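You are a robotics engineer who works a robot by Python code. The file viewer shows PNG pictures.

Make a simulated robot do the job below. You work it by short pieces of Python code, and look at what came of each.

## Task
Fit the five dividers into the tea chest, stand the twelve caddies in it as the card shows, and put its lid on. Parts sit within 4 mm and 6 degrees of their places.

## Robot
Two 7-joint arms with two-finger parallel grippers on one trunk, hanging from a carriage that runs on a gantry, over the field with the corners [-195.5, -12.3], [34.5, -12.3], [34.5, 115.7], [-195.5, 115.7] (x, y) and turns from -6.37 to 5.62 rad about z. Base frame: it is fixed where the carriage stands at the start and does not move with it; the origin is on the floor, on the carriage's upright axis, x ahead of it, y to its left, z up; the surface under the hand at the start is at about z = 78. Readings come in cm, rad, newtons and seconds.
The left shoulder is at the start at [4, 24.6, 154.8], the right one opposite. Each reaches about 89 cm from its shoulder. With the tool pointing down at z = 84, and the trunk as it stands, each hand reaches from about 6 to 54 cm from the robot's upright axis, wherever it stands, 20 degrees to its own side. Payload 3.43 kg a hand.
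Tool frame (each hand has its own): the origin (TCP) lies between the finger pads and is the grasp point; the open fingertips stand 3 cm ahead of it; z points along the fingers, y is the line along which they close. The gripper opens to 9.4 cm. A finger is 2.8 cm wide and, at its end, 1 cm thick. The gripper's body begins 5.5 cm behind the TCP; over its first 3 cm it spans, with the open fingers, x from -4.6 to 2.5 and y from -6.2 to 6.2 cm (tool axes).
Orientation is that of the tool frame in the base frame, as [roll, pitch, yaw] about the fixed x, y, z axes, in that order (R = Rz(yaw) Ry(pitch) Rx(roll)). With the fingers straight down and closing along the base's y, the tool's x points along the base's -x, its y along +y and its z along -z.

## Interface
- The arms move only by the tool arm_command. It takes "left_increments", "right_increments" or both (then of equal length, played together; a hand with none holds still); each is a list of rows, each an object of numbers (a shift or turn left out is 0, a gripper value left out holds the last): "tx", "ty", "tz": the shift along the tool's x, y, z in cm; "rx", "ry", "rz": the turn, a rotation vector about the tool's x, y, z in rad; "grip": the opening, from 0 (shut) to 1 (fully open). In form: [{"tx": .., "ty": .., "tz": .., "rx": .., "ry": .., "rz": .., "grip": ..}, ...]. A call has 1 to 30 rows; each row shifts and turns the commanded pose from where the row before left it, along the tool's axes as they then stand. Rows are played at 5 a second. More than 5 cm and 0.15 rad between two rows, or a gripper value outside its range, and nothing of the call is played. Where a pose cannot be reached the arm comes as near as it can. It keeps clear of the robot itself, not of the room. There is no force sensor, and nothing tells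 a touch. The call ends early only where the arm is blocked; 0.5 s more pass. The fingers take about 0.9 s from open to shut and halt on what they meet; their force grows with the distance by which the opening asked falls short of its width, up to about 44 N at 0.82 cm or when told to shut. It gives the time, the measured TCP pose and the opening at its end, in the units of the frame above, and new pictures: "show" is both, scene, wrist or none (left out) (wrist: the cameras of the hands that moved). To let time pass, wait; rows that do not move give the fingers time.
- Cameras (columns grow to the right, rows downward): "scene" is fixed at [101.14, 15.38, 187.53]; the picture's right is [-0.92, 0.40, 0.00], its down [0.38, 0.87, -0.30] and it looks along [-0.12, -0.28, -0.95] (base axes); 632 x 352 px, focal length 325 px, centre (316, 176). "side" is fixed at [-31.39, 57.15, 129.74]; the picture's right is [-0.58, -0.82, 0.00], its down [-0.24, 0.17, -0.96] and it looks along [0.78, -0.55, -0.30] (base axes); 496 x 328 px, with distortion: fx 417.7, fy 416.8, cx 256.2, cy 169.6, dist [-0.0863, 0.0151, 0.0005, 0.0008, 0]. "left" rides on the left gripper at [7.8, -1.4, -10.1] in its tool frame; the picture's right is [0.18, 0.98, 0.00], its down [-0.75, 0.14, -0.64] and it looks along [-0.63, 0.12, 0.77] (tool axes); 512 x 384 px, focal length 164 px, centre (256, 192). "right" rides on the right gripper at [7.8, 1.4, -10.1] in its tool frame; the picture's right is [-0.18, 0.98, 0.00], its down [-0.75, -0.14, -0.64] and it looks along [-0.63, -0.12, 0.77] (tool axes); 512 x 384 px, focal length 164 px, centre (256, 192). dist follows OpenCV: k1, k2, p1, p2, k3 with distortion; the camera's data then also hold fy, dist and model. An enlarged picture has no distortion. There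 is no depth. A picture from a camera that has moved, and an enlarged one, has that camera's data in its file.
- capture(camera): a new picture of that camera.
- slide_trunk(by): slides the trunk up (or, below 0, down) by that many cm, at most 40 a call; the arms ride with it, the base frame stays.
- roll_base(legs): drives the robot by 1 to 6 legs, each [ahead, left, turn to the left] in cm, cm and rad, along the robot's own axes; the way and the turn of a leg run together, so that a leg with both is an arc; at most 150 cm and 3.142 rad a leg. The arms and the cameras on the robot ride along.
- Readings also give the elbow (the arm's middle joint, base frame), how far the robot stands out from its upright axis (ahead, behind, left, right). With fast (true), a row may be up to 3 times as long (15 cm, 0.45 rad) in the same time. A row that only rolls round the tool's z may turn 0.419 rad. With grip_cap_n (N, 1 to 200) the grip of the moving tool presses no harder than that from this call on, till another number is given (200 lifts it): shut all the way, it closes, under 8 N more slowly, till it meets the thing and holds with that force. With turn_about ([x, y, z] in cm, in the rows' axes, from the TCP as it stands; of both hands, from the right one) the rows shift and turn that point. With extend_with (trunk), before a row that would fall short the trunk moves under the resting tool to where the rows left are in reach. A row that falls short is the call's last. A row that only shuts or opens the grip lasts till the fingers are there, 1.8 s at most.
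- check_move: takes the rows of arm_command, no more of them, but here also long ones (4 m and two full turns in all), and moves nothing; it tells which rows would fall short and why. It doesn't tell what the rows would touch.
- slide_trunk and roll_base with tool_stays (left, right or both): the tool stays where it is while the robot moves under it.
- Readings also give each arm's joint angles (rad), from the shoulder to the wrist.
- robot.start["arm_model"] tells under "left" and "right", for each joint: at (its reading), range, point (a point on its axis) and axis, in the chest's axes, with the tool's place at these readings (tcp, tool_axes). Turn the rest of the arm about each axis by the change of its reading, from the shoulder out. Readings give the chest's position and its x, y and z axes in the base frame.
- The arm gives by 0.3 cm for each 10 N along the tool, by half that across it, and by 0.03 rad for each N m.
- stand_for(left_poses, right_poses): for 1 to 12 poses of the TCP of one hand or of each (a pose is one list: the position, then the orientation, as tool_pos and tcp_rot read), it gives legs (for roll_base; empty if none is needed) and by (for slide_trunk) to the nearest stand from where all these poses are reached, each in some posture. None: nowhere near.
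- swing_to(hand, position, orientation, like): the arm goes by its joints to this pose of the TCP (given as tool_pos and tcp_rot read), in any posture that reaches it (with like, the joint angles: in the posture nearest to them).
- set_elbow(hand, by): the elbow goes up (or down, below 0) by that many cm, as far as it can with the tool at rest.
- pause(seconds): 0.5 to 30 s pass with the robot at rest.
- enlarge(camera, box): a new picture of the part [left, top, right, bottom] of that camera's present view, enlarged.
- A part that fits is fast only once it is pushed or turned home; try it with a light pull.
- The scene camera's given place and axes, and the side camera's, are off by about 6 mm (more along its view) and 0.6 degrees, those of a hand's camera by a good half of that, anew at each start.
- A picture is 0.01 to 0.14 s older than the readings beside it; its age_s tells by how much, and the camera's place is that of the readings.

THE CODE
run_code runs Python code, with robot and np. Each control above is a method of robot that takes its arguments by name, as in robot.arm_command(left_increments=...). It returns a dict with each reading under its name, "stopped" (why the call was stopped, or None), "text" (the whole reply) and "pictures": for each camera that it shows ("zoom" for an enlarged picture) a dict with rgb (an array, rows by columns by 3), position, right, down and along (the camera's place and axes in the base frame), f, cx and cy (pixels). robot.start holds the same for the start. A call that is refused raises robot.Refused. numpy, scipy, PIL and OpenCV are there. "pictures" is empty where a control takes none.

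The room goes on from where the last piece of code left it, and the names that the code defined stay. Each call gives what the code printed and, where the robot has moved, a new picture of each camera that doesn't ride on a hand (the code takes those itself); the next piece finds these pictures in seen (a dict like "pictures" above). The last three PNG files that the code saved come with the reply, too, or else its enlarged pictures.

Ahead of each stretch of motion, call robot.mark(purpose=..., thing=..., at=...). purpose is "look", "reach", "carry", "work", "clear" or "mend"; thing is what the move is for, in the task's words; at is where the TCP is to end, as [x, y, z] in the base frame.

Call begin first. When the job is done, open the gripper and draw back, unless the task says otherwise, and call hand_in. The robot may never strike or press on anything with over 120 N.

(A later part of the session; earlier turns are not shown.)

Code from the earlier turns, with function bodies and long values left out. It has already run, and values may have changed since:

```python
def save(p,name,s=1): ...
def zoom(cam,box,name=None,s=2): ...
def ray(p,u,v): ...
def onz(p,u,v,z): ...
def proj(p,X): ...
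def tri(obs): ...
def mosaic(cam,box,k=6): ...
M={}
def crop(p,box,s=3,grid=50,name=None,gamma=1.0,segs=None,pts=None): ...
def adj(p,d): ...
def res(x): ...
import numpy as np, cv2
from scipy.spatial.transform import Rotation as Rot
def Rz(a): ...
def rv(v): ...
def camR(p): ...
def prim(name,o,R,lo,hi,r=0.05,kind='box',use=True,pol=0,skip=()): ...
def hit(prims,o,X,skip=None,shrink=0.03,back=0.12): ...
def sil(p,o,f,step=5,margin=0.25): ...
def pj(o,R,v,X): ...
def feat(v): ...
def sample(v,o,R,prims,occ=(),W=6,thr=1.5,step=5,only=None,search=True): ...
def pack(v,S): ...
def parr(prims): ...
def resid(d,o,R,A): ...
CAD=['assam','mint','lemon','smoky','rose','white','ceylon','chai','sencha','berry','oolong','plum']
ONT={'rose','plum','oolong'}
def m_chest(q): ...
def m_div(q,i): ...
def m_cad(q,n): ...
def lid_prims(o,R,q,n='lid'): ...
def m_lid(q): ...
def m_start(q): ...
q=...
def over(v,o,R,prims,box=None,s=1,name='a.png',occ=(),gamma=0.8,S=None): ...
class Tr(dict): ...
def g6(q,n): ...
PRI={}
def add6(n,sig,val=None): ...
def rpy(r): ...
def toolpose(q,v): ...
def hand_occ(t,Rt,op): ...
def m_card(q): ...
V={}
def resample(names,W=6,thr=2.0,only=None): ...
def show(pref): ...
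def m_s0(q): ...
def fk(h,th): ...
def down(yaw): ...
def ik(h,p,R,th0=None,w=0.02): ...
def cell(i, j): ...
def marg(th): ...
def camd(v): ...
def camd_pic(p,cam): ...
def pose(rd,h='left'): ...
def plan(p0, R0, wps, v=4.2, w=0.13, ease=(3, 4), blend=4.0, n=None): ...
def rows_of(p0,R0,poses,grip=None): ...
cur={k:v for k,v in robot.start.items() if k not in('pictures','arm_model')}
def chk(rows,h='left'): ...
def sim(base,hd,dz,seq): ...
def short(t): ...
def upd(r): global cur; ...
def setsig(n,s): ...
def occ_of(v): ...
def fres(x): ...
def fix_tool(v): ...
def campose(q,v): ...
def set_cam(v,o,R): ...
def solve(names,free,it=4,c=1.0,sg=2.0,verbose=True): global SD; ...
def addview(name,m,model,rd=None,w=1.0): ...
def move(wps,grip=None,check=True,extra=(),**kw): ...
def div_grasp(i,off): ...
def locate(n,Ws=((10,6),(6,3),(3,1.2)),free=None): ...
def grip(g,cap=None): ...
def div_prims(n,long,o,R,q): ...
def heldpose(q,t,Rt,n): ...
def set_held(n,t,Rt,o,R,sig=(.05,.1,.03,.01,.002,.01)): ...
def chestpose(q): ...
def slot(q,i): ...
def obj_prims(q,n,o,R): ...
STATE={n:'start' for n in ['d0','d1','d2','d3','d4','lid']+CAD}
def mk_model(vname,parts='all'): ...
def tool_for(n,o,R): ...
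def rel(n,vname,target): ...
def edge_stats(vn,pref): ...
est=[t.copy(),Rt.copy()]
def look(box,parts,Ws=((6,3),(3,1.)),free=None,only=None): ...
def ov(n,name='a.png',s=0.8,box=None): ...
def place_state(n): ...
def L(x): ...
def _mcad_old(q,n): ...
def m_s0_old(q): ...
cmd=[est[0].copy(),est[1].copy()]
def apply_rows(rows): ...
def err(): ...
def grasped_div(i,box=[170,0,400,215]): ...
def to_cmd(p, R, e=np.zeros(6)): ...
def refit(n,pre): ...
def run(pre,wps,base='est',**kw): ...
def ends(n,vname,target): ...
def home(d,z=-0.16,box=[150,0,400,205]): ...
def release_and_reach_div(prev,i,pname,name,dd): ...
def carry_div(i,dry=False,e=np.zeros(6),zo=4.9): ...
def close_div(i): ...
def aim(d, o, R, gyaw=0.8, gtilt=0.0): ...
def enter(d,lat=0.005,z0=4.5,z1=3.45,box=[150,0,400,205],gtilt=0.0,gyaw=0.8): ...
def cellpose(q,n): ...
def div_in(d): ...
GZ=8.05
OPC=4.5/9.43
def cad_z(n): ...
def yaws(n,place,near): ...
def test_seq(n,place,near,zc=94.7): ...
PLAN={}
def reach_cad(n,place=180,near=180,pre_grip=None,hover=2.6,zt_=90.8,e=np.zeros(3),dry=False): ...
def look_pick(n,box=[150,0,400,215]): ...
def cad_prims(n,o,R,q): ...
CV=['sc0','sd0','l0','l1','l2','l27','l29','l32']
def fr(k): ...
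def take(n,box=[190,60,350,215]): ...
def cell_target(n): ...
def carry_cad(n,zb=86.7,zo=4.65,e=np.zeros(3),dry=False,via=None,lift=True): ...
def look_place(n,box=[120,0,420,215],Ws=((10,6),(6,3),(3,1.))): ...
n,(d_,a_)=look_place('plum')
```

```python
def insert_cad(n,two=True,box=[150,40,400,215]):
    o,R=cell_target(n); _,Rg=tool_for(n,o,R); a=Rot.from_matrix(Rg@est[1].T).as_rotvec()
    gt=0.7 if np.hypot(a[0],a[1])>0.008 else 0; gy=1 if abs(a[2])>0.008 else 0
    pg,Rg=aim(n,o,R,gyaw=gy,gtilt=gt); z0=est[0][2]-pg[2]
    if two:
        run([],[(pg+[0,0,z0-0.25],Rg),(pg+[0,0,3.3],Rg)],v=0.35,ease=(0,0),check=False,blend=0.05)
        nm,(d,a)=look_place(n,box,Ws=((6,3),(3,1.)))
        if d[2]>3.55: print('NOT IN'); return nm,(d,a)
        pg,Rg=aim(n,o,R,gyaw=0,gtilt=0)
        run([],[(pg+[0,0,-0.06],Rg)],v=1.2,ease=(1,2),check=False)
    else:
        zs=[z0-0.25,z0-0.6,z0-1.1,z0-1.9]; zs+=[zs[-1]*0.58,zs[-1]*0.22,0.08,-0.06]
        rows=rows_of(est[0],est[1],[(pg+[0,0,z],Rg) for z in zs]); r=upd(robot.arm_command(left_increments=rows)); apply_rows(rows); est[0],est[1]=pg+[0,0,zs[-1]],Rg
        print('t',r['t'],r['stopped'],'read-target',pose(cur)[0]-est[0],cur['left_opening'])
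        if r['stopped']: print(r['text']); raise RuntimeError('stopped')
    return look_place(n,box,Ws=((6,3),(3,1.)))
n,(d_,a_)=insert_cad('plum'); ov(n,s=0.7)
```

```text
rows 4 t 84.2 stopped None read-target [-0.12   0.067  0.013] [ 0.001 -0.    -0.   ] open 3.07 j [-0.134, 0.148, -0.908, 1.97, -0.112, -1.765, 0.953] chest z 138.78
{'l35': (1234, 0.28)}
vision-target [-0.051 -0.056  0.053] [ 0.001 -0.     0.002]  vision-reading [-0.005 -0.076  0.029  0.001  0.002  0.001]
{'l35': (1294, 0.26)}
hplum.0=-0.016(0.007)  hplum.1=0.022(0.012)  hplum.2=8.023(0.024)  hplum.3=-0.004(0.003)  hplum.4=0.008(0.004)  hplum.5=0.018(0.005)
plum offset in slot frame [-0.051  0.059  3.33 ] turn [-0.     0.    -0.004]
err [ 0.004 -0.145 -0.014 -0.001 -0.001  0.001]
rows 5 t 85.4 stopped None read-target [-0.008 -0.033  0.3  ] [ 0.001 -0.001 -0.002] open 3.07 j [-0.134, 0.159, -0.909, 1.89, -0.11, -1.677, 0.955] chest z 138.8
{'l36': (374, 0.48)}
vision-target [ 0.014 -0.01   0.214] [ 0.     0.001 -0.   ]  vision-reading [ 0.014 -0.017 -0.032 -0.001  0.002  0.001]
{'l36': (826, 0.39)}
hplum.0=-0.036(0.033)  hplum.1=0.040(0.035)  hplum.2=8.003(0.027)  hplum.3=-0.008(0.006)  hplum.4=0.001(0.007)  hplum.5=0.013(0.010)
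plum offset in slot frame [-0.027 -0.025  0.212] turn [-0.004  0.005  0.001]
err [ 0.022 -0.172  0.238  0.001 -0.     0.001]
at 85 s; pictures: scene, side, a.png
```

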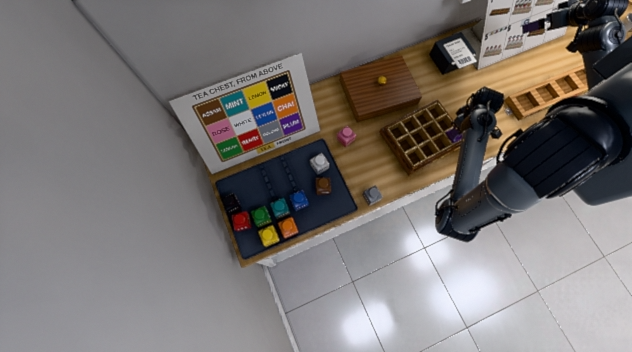

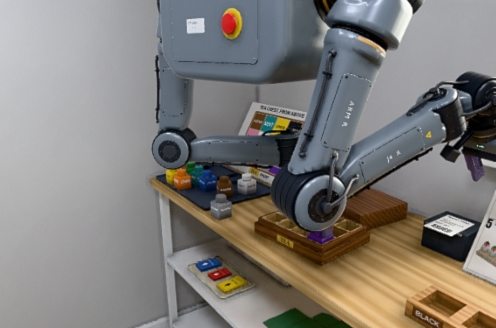

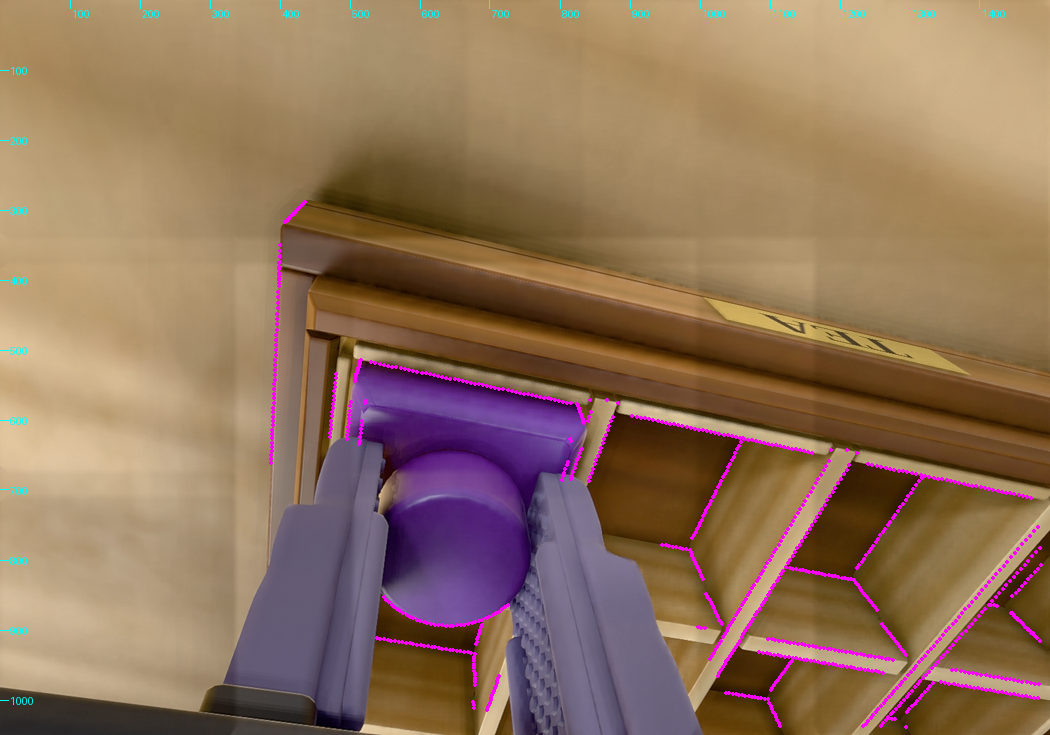

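```python
q['d.z0']=0.2; q['d.h']-=0.2
def m_div(q,i):
    n='d%d'%i; return div_prims(n,i<2,np.array([q[n+'.x'],q[n+'.y'],q['zt']+q['tt']+q['d.z0']]),Rz(q[n+'.a'])@rv([q[n+'.l'],0,0]),q)
for i in range(5): q['d%d.l'%i]=0; PRI['d%d.l'%i]=(0,0.002)
DV=['sc0','l1','l2','l3']
for W,c in((4,2),(3,1.)):
    resample(DV,W); solve(DV,lambda k:(k.startswith(('d0.','d1.','d2.','d3.','d4.')) or k in('d.z0','d.h','d.t','d.wn','d.Ll','d.Ls')),it=3,c=c)
show('d.'); print([round(q['d%d.l'%i],4) for i in range(5)])
FLOOR=0.125
def div_reset():
    for d in('d0','d1','d2','d3','d4'):
        add6('i'+d,[.02,.03,.02,.006,.001,.002]); q['i%s.2'%d]=FLOOR; PRI['i%s.2'%d]=(FLOOR,.02)
div_reset()
for W in(5,3):
    resample(['l34','l35','l36'],W); solve(['l34','l35','l36'],lambda k:k.startswith(('vl34.','vl35.','vl36.','id','hplum')),it=3,c=1.0)
for d in('d0','d1','d2','d3','d4'): show('i'+d)
rel('plum','l36',cell_target('plum')); est[0],est[1]=toolpose(q,V['l36']); ov('l36',s=0.7)
```

```text
{'sc0': (4034, 0.25), 'l1': (3740, 0.16), 'l2': (3520, 0.14), 'l3': (1551, 0.18)}
{'sc0': (3951, 0.24), 'l1': (3713, 0.16), 'l2': (3504, 0.13), 'l3': (1589, 0.16)}
d.t=0.499(0.002)  d.h=4.005(0.009)  d.wn=0.595(0.007)  d.Ll=22.009(0.012)  d.Ls=16.504(0.009)  d.r=0.030(0.000)  d.e=0.010(0.000)  d.z0=0.123(0.010)
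[-0.002, 0.0, 0.0003, 0.0002, -0.0004]
{'l34': (1378, 0.55), 'l35': (1171, 0.67), 'l36': (661, 0.77)}
{'l34': (1430, 0.21), 'l35': (1290, 0.24), 'l36': (914, 0.25)}
id0.0=0.028(0.017)  id0.1=-0.055(0.016)  id0.2=0.083(0.017)  id0.3=0.006(0.004)  id0.4=0.000(0.001)  id0.5=-0.000(0.001)
id1.0=0.035(0.012)  id1.1=-0.045(0.009)  id1.2=0.085(0.016)  id1.3=0.006(0.001)  id1.4=0.000(0.001)  id1.5=-0.001(0.001)
id2.0=0.001(0.017)  id2.1=0.025(0.010)  id2.2=0.122(0.019)  id2.3=-0.004(0.002)  id2.4=-0.000(0.001)  id2.5=-0.001(0.001)
id3.0=0.004(0.016)  id3.1=0.053(0.011)  id3.2=0.111(0.017)  id3.3=-0.008(0.002)  id3.4=0.000(0.001)  id3.5=0.003(0.001)
id4.0=0.004(0.015)  id4.1=0.055(0.013)  id4.2=0.112(0.016)  id4.3=-0.012(0.002)  id4.4=0.001(0.001)  id4.5=0.002(0.001)
plum offset in slot frame [ 0.007 -0.017  0.039] turn [ 0.001 -0.001 -0.001]
at 85 s; pictures: a.png
```

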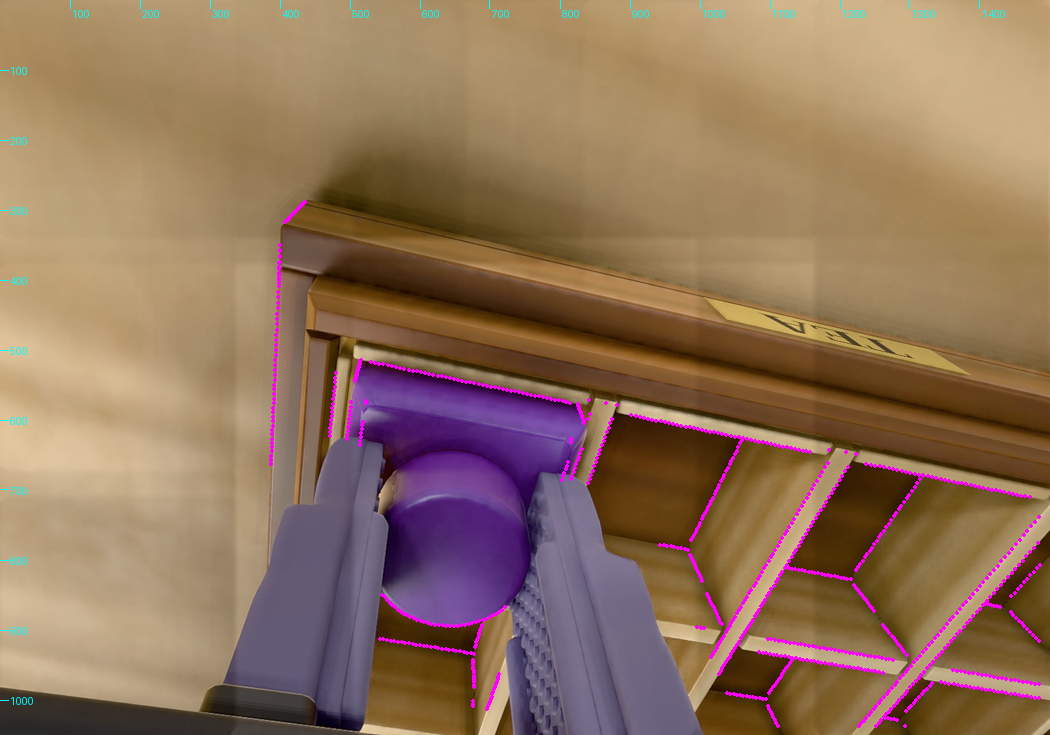

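```python
robot.mark(purpose='clear',thing='plum caddy',at=L(est[0]))
zb_=est[0][2]; grip(OPC); print(cur['left_tool_pos'])
FLOOR=0.02; div_reset()
def cad_in(n,d=(0,0,0),a=0.0,sz=0.15):
    STATE[n]='in'; add6('i'+n,[.07,.07,sz,.004,.004,.02]); Rp=Rz(np.radians(PLAN[n][0])); dd=Rp@np.array(d)
    q['i%s.0'%n],q['i%s.1'%n],q['i%s.2'%n],q['i%s.5'%n]=float(dd[0]),float(dd[1]),float(d[2]),float(a)
cad_in('plum',(0,0,0.1))
def look_in(box=[150,40,400,215],parts='chest',Ws=((8,4),(5,2),(3,1.))):
    nm=look(box,parts,Ws=Ws,free=lambda k:k.startswith('i') and k[1:].split('.')[0] in STATE); return nm
n=look_in(); show('iplum'); show('id1'); show('id2'); print('tool z change',est[0][2]-zb_,err()); ov(n,s=0.8)
```

```text
t 86.3 open 4.44 None
[36.48, -10.0, 87.01]
{'l37': (799, 0.23)}
vision-target [-0.142 -0.054 -0.07 ] [ 0.003  0.    -0.001]  vision-reading [ 0.043 -0.029  0.07   0.001  0.002  0.001]
iplum.0=-0.127(0.023)  iplum.1=0.005(0.030)  iplum.2=0.021(0.048)  iplum.3=0.000(0.004)  iplum.4=-0.003(0.004)  iplum.5=-0.008(0.009)
id1.0=0.005(0.017)  id1.1=-0.008(0.014)  id1.2=0.011(0.016)  id1.3=0.004(0.003)  id1.4=0.000(0.001)  id1.5=-0.001(0.001)
id2.0=-0.001(0.019)  id2.1=0.091(0.023)  id2.2=0.008(0.020)  id2.3=-0.014(0.005)  id2.4=0.000(0.001)  id2.5=0.002(0.002)
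tool z change -0.06995853601033275 [-0.109 -0.211  0.213  0.003  0.001 -0.   ]
at 86 s; pictures: scene, side, a.png
```

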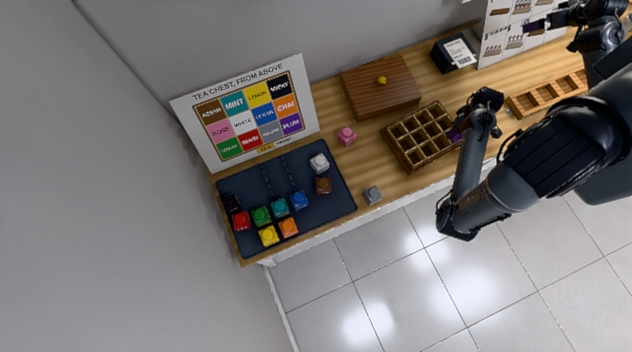

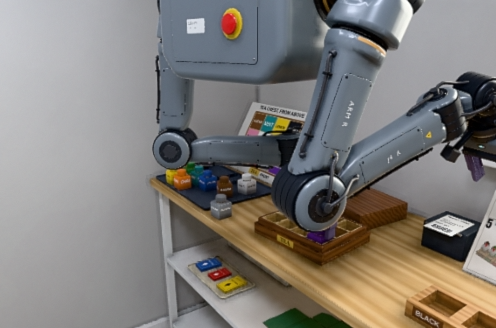

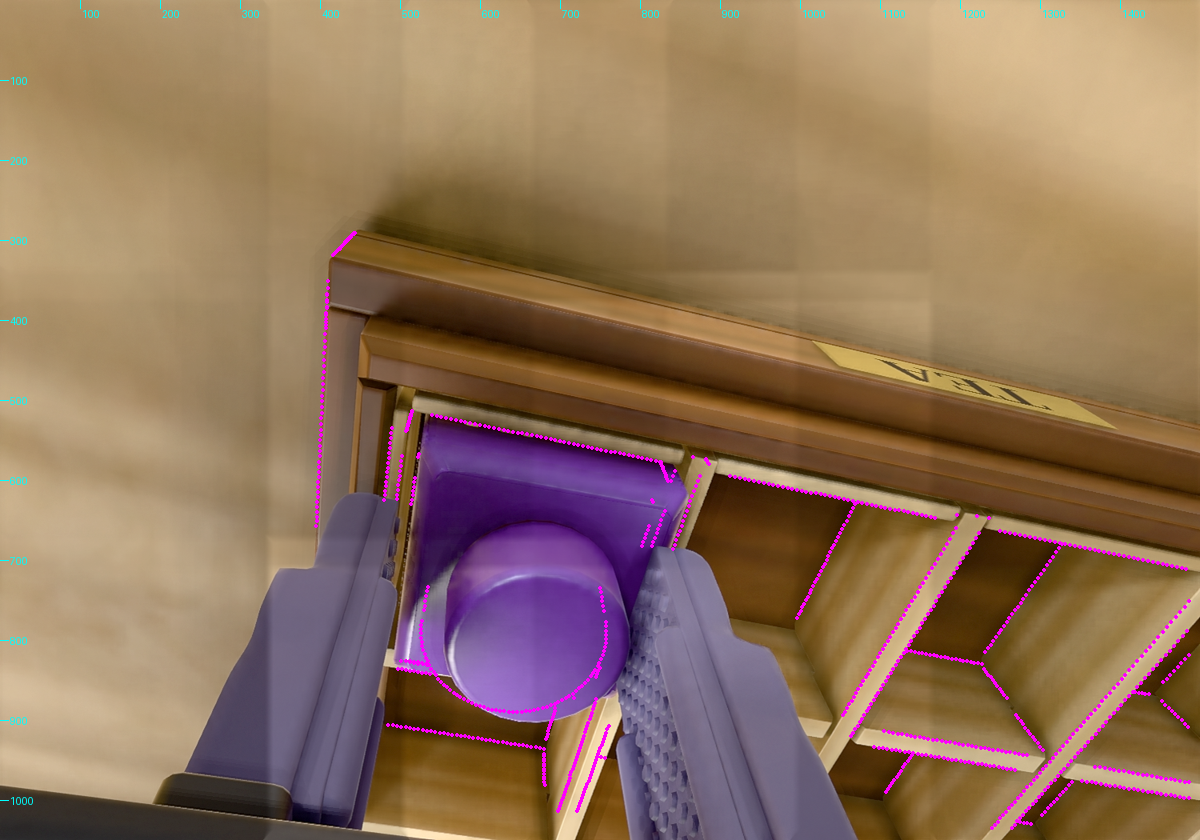

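```python
div_reset()
add6('iplum',[.1,.1,.3,.03,.03,.03]); q['iplum.0']=0.1; q['iplum.4']=0.015; q['iplum.2']=0.1
for W,c in((10,6),(6,3),(3,1.)):
    resample([n],W); solve([n],lambda k:k.startswith(('v'+n+'.','iplum','id')),it=3,c=c)
show('iplum'); show('id1'); show('id2'); print(g6(q,'v'+n)); est[0],est[1]=toolpose(q,V[n]); print(err())
ov(n,s=2.2,box=[400,400,1000,1000])
crop(M['l36'],[400,400,1000,1000],2.2,name='b.png',gamma=0.8,grid=100)
m=mosaic('side',[285,205,365,258]); save(m,'c.png',2.5)
```

```text
{'l37': (1018, 0.26)}
{'l37': (971, 0.23)}
{'l37': (973, 0.23)}
iplum.0=-0.038(0.026)  iplum.1=0.033(0.030)  iplum.2=0.233(0.028)  iplum.3=0.004(0.007)  iplum.4=0.043(0.005)  iplum.5=0.018(0.006)
id1.0=0.008(0.018)  id1.1=-0.008(0.014)  id1.2=0.008(0.017)  id1.3=0.005(0.003)  id1.4=0.000(0.001)  id1.5=-0.001(0.001)
id2.0=-0.002(0.018)  id2.1=-0.015(0.015)  id2.2=0.025(0.019)  id2.3=0.005(0.004)  id2.4=-0.000(0.001)  id2.5=-0.001(0.001)
[ 0.025 -0.037  0.046  0.001  0.001  0.001]
[-0.126 -0.219  0.189  0.003 -0.001  0.   ]
at 86 s; pictures: a.png, b.png, c.png
```

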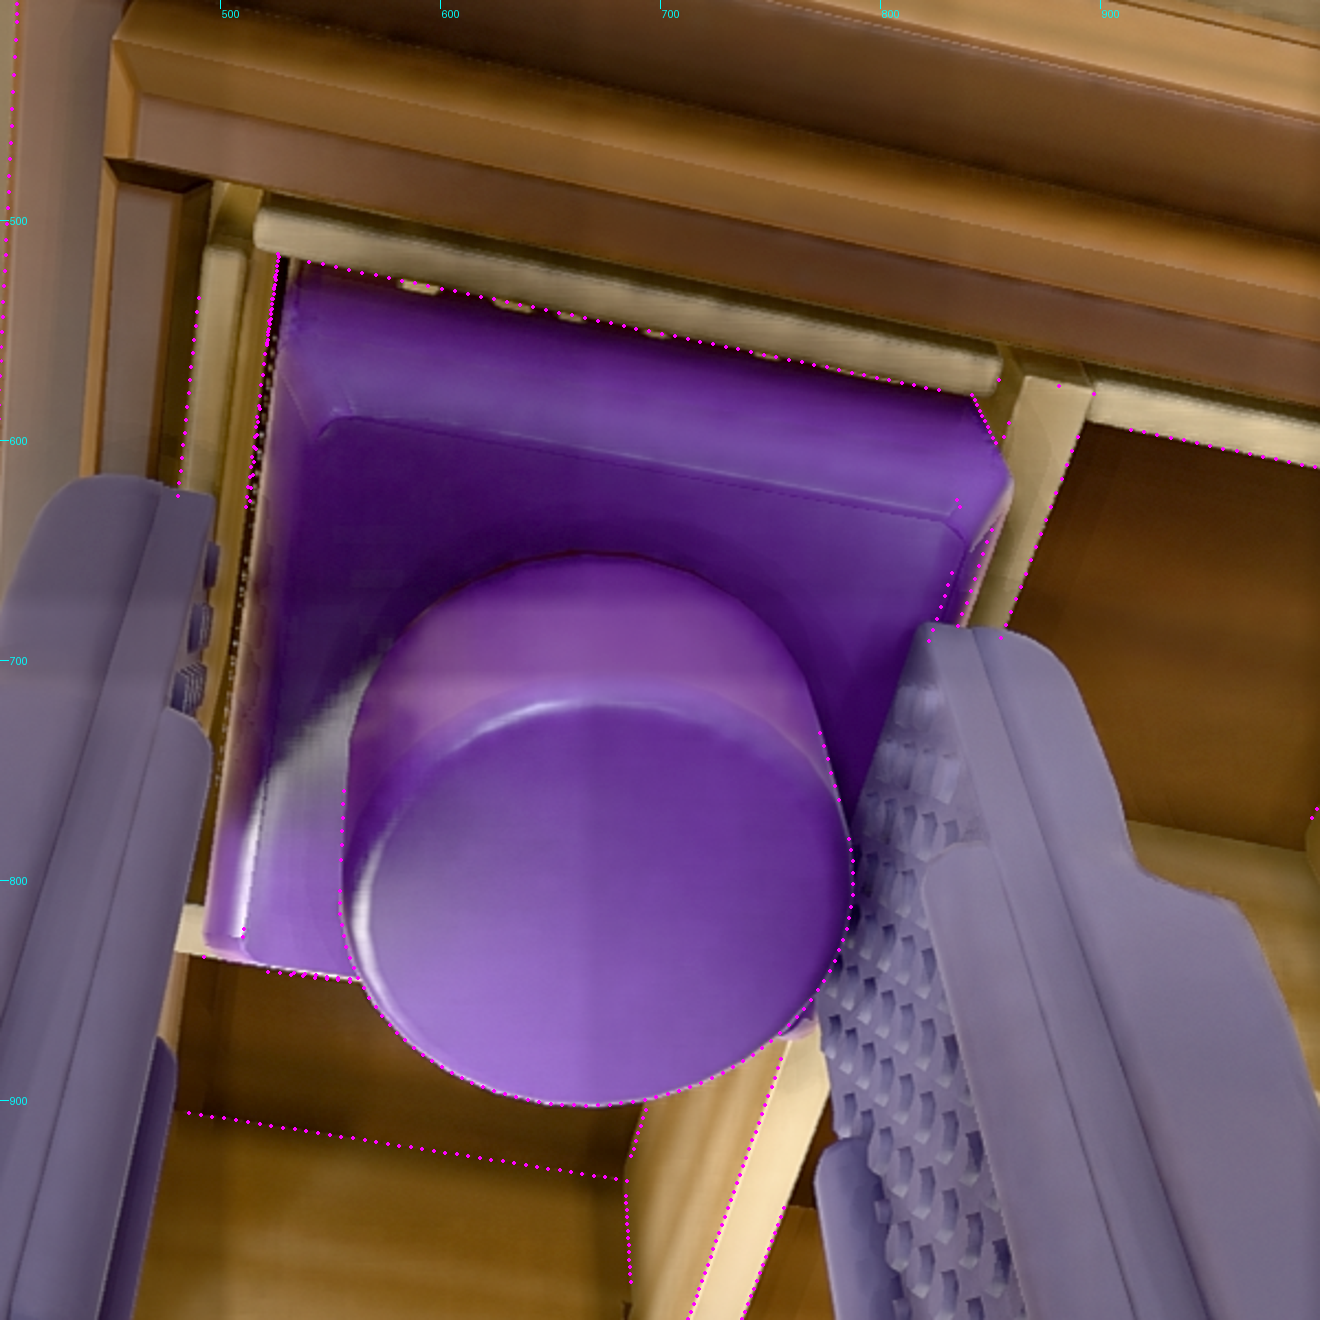

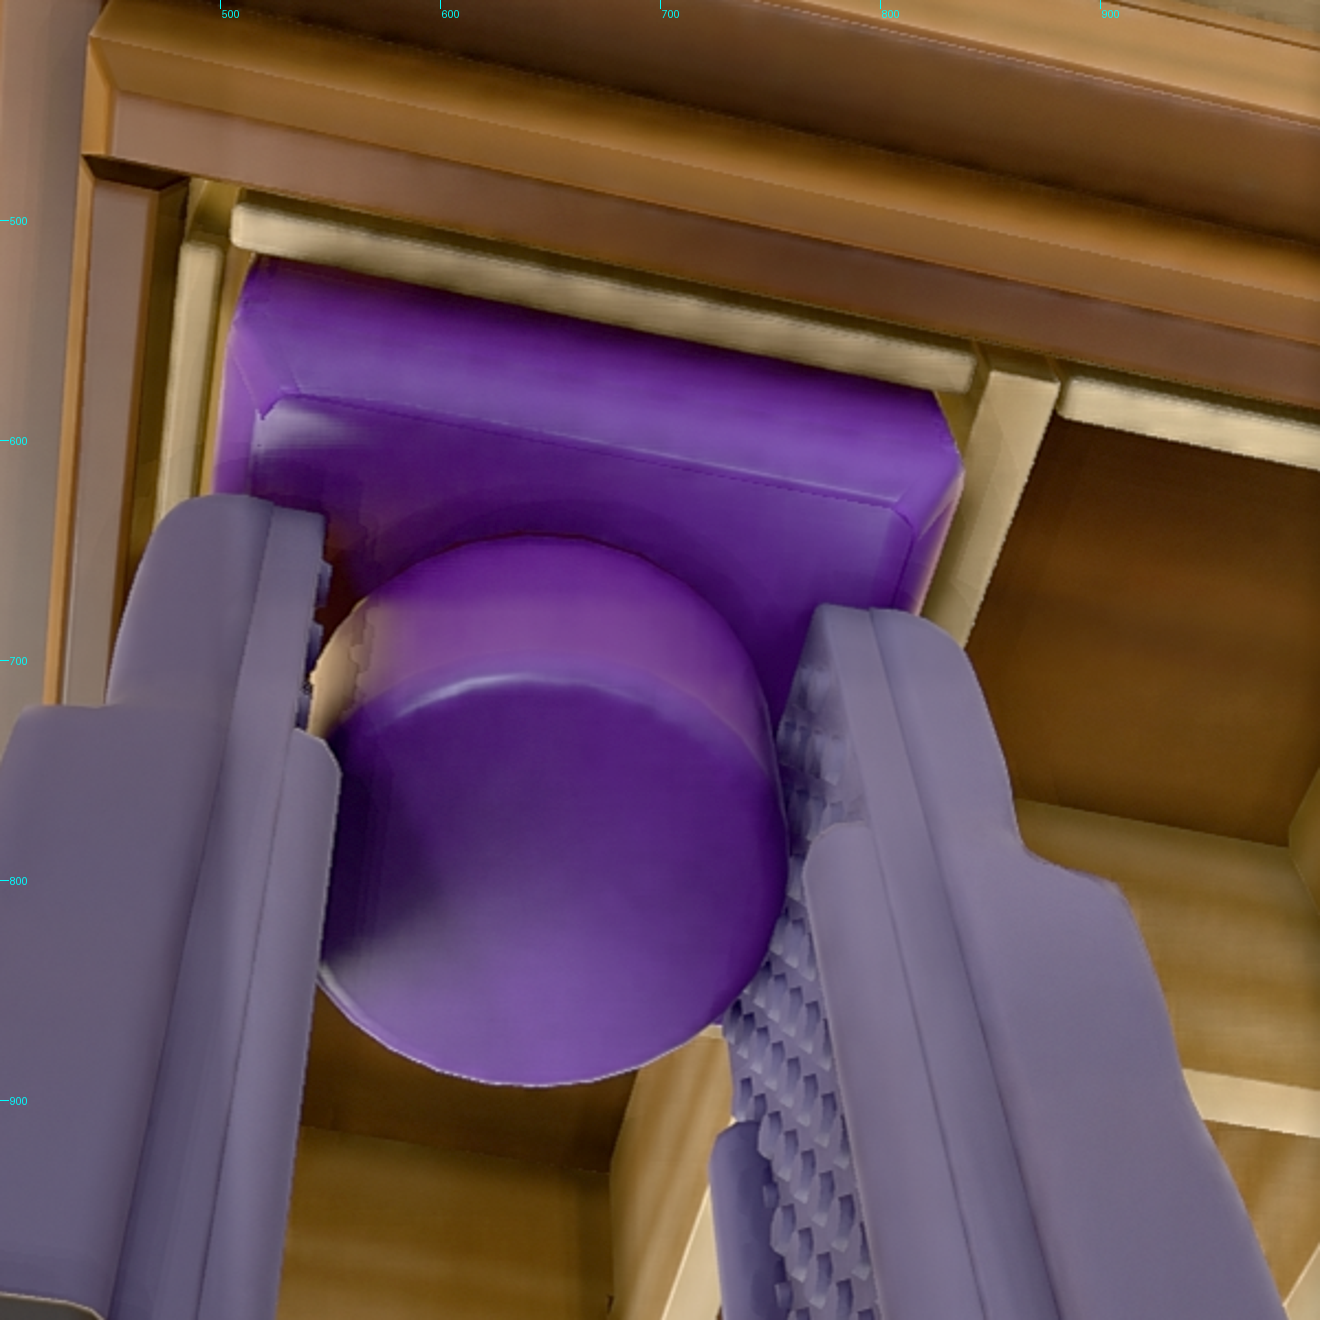

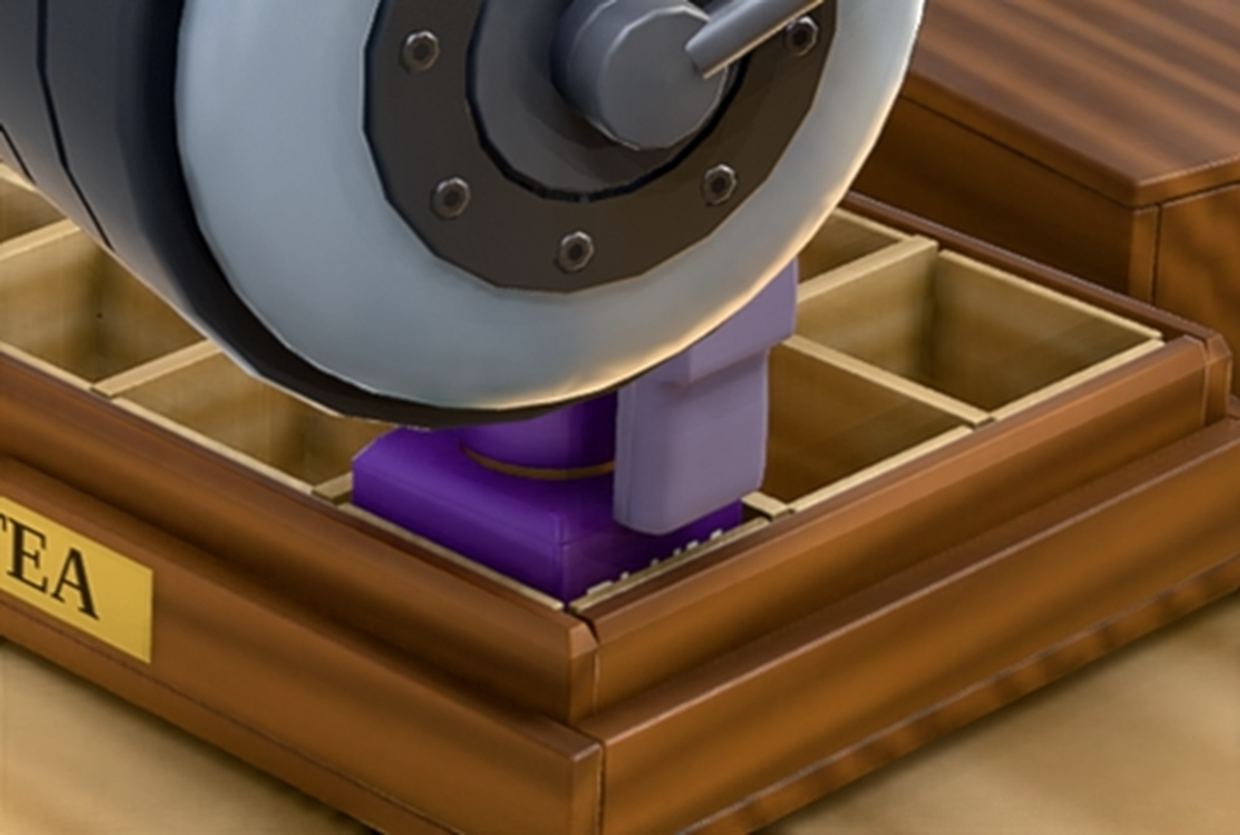

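```python
GZ=8.35; FLOOR_D=0.02; FLOOR=0.14
def div_reset():
    for d in('d0','d1','d2','d3','d4'):
        add6('i'+d,[.02,.03,.02,.006,.001,.002]); q['i%s.2'%d]=FLOOR_D; PRI['i%s.2'%d]=(FLOOR_D,.02)
div_reset(); cad_in('plum')
reach_cad('oolong',180,180,zt_=90.8,hover=2.3,e=np.array([0,-0.1,0]))
n=look_pick('oolong'); ov(n,s=0.6)
m=mosaic('side',[285,205,365,258]); save(m,'c.png',2.5)
M['sc38']=mosaic('scene',[378,98,472,175]); save(M['sc38'],'b.png',2)
```

```text
rows 15 t 89.7 stopped None read-target [-0.066 -0.055  0.004] [ 0.     0.003 -0.003] open 4.49 j [-0.552, -0.136, 0.274, 2.197, 0.494, -1.642, 0.663] chest z 138.8
{'l38': (325, 0.58)}
vision-target [ 0.025  0.    -0.011] [-0.001  0.001 -0.005]  vision-reading [ 0.019 -0.002 -0.04  -0.002 -0.002 -0.003]
{'l38': (319, 0.47)}
oolong moved by [-0.004 -0.076  0.001] sd [np.float64(0.034), np.float64(0.026), np.float64(0.003)] samples 295 med 0.46 hand-caddy [0.039 0.095] err [ 0.035 -0.081 -0.025 -0.     0.002 -0.002]
at 90 s; pictures: scene, side, a.png, c.png, b.png
```

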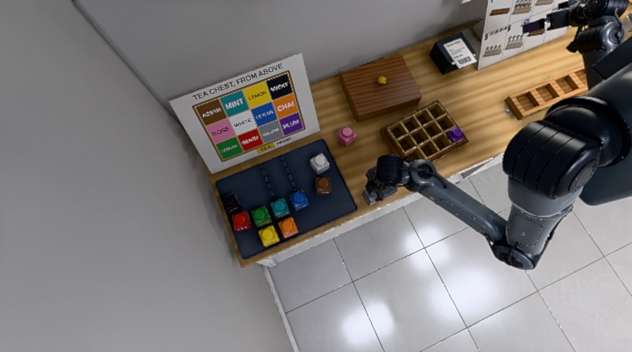

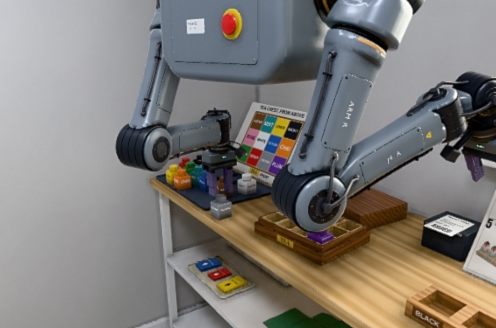

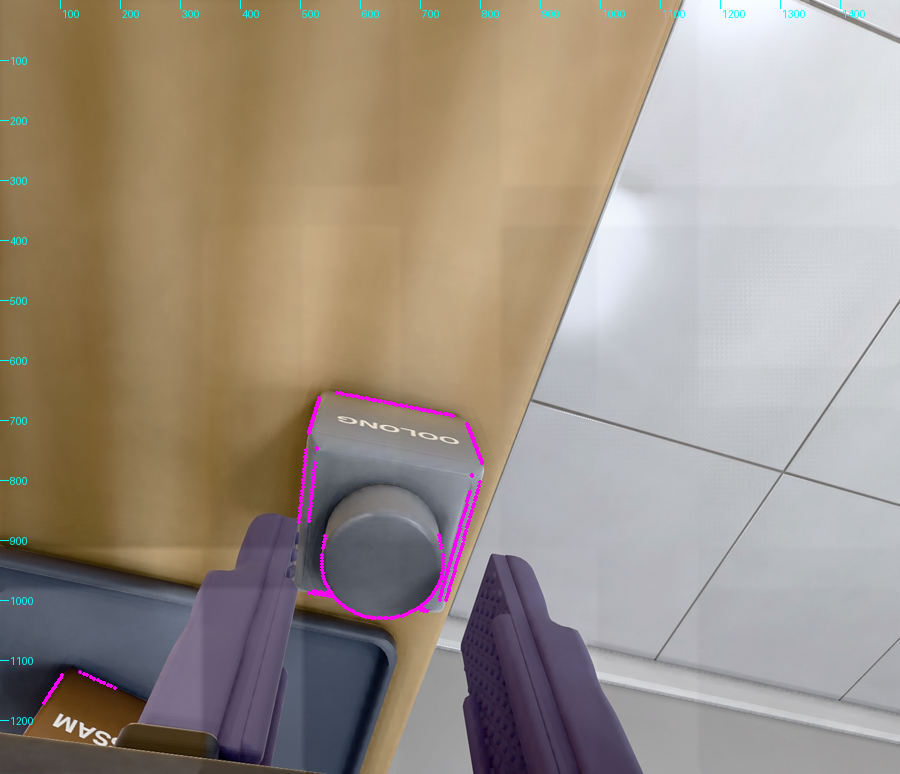

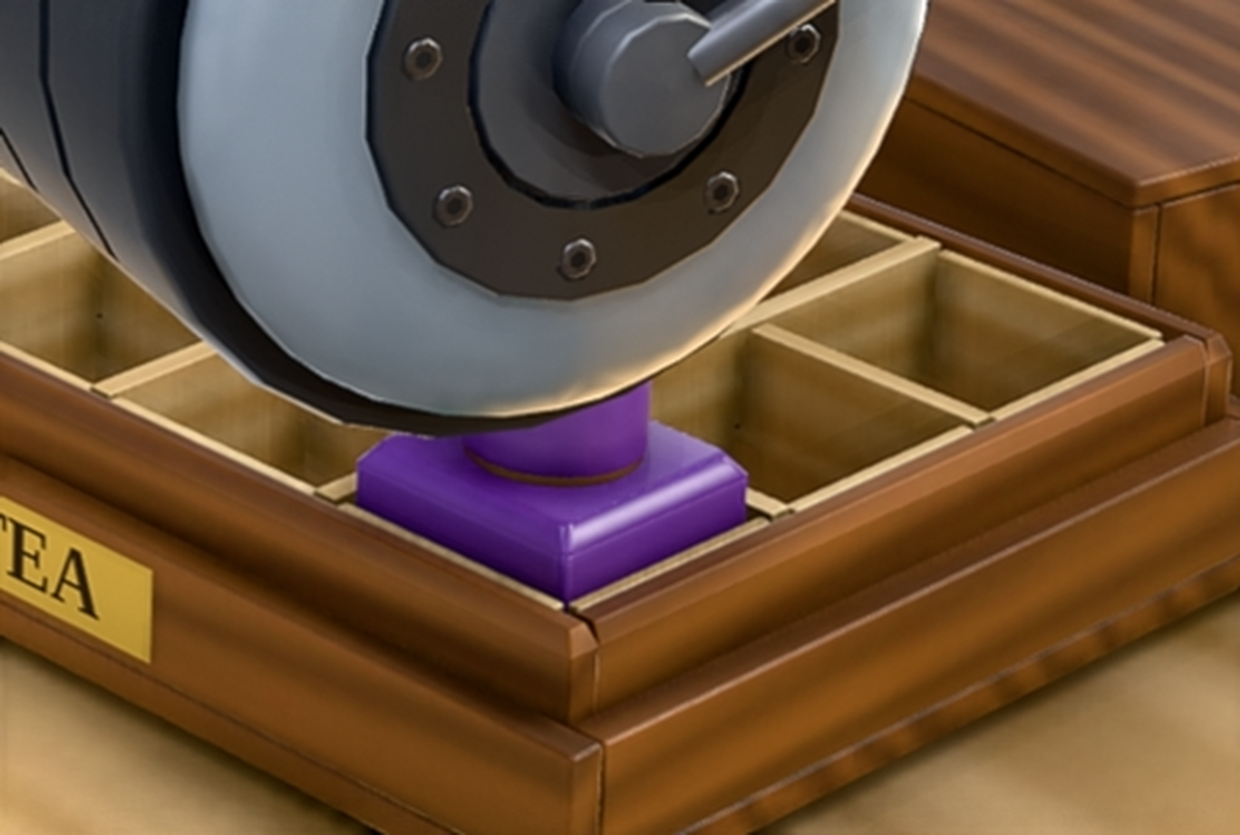

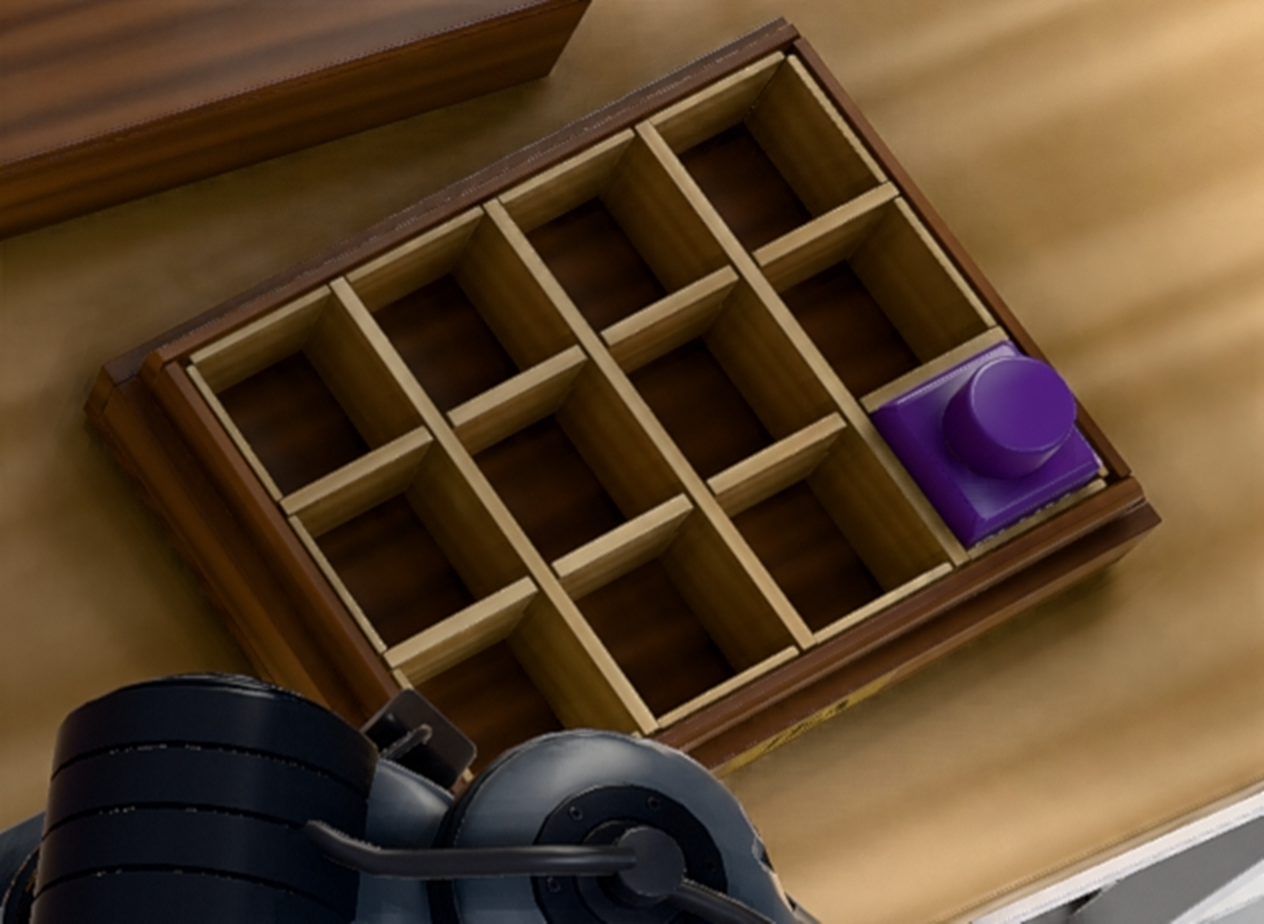

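```python
M['sd38']=m; md=mk_model('x','chest'); addview('sd38',M['sd38'],md,cur); addview('sc38',M['sc38'],md,cur)
yy,xx=np.mgrid[:m['rgb'].shape[0],:m['rgb'].shape[1]]; V['sd38']['mask']=(yy>178)|(xx>345)
yy,xx=np.mgrid[:M['sc38']['rgb'].shape[0],:M['sc38']['rgb'].shape[1]]; V['sc38']['mask']=(yy<330)|(xx>400)
add6('iplum',[.1,.1,.3,.01,.01,.03])
for W,c in((5,3),(3,1.)):
    resample(['sd38','sc38'],W); solve(['sd38','sc38'],lambda k:k.startswith(('iplum','id')),it=3,c=c)
show('iplum'); show('id1'); show('id2'); edge_stats('sd38',('plum',))
```

```text
{'sd38': (137, 0.31), 'sc38': (950, 0.24)}
{'sd38': (129, 0.29), 'sc38': (949, 0.23)}
iplum.0=0.034(0.051)  iplum.1=-0.006(0.042)  iplum.2=0.020(0.081)  iplum.3=0.000(0.009)  iplum.4=0.002(0.009)  iplum.5=0.001(0.018)
id1.0=-0.001(0.020)  id1.1=-0.013(0.016)  id1.2=0.017(0.019)  id1.3=0.000(0.004)  id1.4=0.000(0.001)  id1.5=-0.000(0.001)
id2.0=0.002(0.019)  id2.1=-0.001(0.019)  id2.2=0.011(0.018)  id2.3=0.001(0.005)  id2.4=-0.000(0.001)  id2.5=0.000(0.002)
  plum.b {(-1, -1, 0): (3, -0.45), (1, 1, 0): (3, -0.15)}
at 90 s; pictures: none, as the robot has not moved
```

```python
n=take('oolong')
carry_cad('oolong',zb=84.8,e=np.array([0.02,-0.1,0]))
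n,(d_,a_)=look_place('oolong'); ov(n,s=0.7)
```

```text
rows 4 t 91.7 stopped None read-target [-0.047 -0.059  0.064] [ 0.     0.001 -0.001] open 3.06 j [-0.529, -0.178, 0.297, 2.129, 0.49, -1.576, 0.623] chest z 138.8
{'l39': (186, 0.18)}
vision-target [-0.021 -0.042 -0.039] [-0.001  0.001  0.   ]  vision-reading [ 0.  0.  0.  0. -0. -0.]
expected [-0.014 -0.     8.35   0.    -0.002 -0.004]
hoolong.0=-0.065(0.007)  hoolong.1=-0.004(0.011)  hoolong.2=8.273(0.020)  hoolong.3=-0.000(0.003)  hoolong.4=0.002(0.003)  hoolong.5=-0.002(0.004)
rows 14 t 94.9 stopped None read-target [-0.074  0.078 -0.135] [-0.002 -0.001  0.002] open 3.06 j [-0.154, 0.272, -0.901, 2.11, 0.185, -1.805, 2.234] chest z 138.8
{'l40': (2570, 0.5)}
vision-target [-0.047  0.008 -0.118] [-0.001 -0.     0.003]  vision-reading [ 0.007 -0.009 -0.017 -0.     0.001  0.   ]
{'l40': (2531, 0.17)}
hoolong.0=-0.060(0.006)  hoolong.1=-0.005(0.011)  hoolong.2=8.293(0.020)  hoolong.3=0.001(0.003)  hoolong.4=0.001(0.003)  hoolong.5=-0.002(0.004)
oolong offset in slot frame [ 0.066 -0.091  4.49 ] turn [ 0.002 -0.     0.003]
err [-0.047 -0.008 -0.141 -0.001  0.     0.002]
at 95 s; pictures: scene, side, a.png
```

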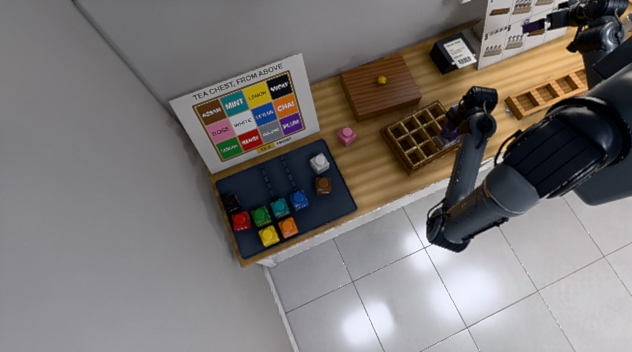

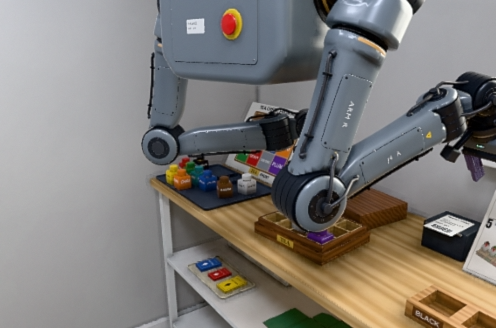

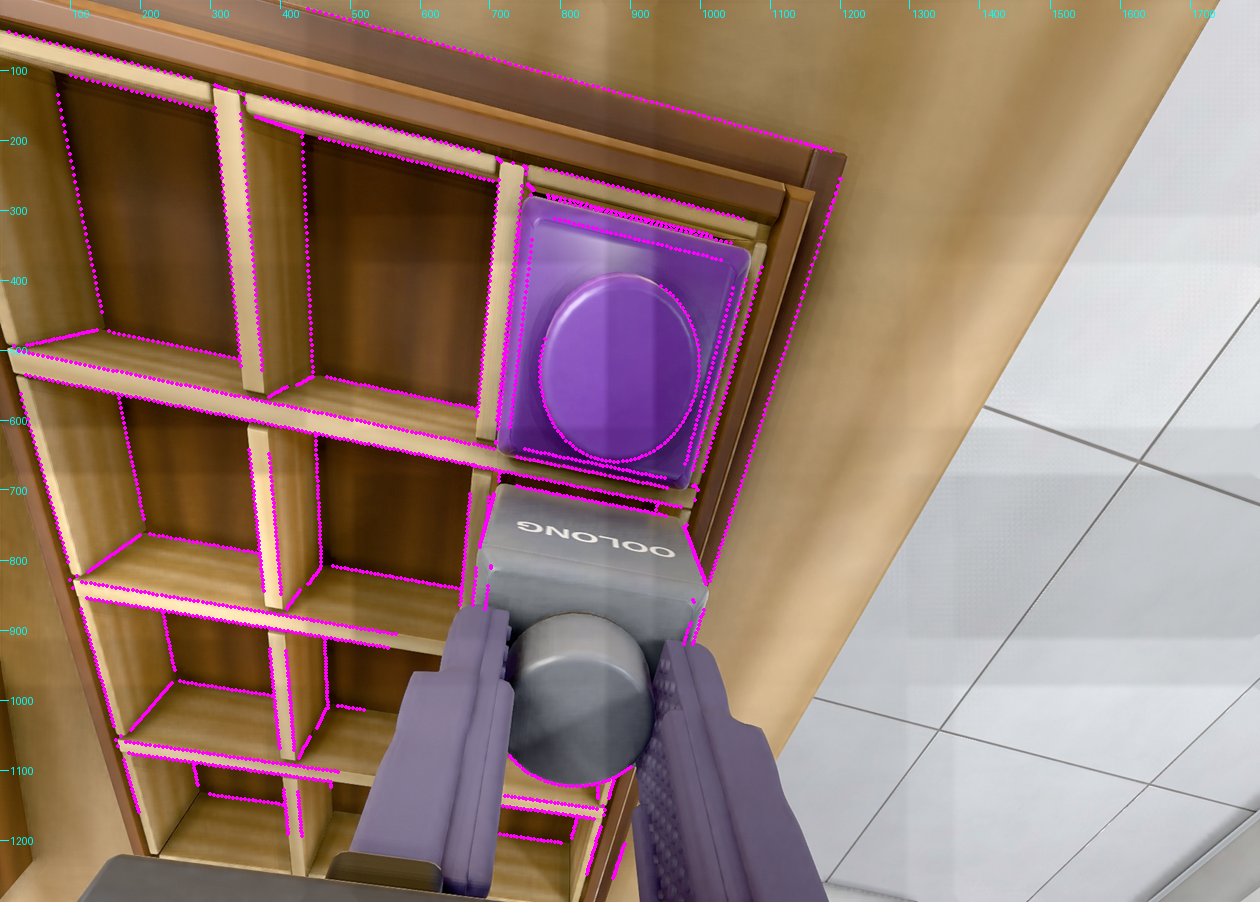

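```python
show('iplum')
def insert_cad(n,box=[150,40,400,215]):
    o,R=cell_target(n); _,Rg=tool_for(n,o,R); a=Rot.from_matrix(Rg@est[1].T).as_rotvec()
    gt=0.7 if np.hypot(a[0],a[1])>0.008 else 0; gy=1 if abs(a[2])>0.008 else 0
    pg,Rg=aim(n,o,R,gyaw=gy,gtilt=gt); z0=est[0][2]-pg[2]
    run([],[(pg+[0,0,z0-0.25],Rg),(pg+[0,0,3.05],Rg)],v=0.38,ease=(0,0),check=False,blend=0.05)
    nm,(d,a)=look_place(n,box,Ws=((6,3),(3,1.)))
    if d[2]>3.35: print('NOT IN'); return nm,(d,a),False
    pg,Rg=aim(n,o,R,gyaw=0,gtilt=0)
    run([],[(pg+[0,0,-0.06],Rg)],v=1.2,ease=(1,2),check=False)
    return look_place(n,box,Ws=((6,3),(3,1.)))+(True,)
n,(d_,a_),ok=insert_cad('oolong'); ov(n,s=0.7)
```

```text
iplum.0=0.026(0.014)  iplum.1=0.002(0.015)  iplum.2=0.018(0.020)  iplum.3=0.005(0.003)  iplum.4=0.004(0.003)  iplum.5=0.000(0.002)
rows 4 t 95.9 stopped None read-target [-0.051  0.001 -0.085] [ 0.001 -0.001 -0.   ] open 3.06 j [-0.164, 0.271, -0.894, 2.073, 0.188, -1.765, 2.22] chest z 138.8
{'l41': (1969, 0.24)}
vision-target [-0.009 -0.019 -0.   ] [ 0.    -0.001  0.   ]  vision-reading [ 0.085 -0.003  0.082  0.    -0.     0.   ]
{'l41': (1952, 0.2)}
hoolong.0=-0.086(0.010)  hoolong.1=0.013(0.013)  hoolong.2=8.288(0.026)  hoolong.3=0.001(0.003)  hoolong.4=-0.002(0.004)  hoolong.5=-0.013(0.006)
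oolong offset in slot frame [-0.026  0.003  3.051] turn [0.002 0.003 0.013]
err [-0.047 -0.032 -0.144 -0.     0.     0.002]
rows 5 t 97.4 stopped None read-target [ 0.085 -0.097 -0.05 ] [-0.002 -0.001  0.   ] open 3.06 j [-0.182, 0.262, -0.88, 1.993, 0.195, -1.679, 2.197] chest z 138.8
{'l42': (1101, 1.15)}
vision-target [ 0.01  -0.033  0.073] [-0.004 -0.004  0.   ]  vision-reading [-0.079 -0.009  0.08  -0.003 -0.003  0.   ]
{'l42': (1609, 0.16)}
hoolong.0=-0.077(0.033)  hoolong.1=0.007(0.035)  hoolong.2=8.277(0.027)  hoolong.3=-0.002(0.006)  hoolong.4=0.001(0.007)  hoolong.5=-0.003(0.009)
oolong offset in slot frame [-0.053  0.088  0.041] turn [0.    0.001 0.003]
err [ 0.021 -0.1   -0.053 -0.001 -0.     0.002]
at 97 s; pictures: scene, side, a.png
```

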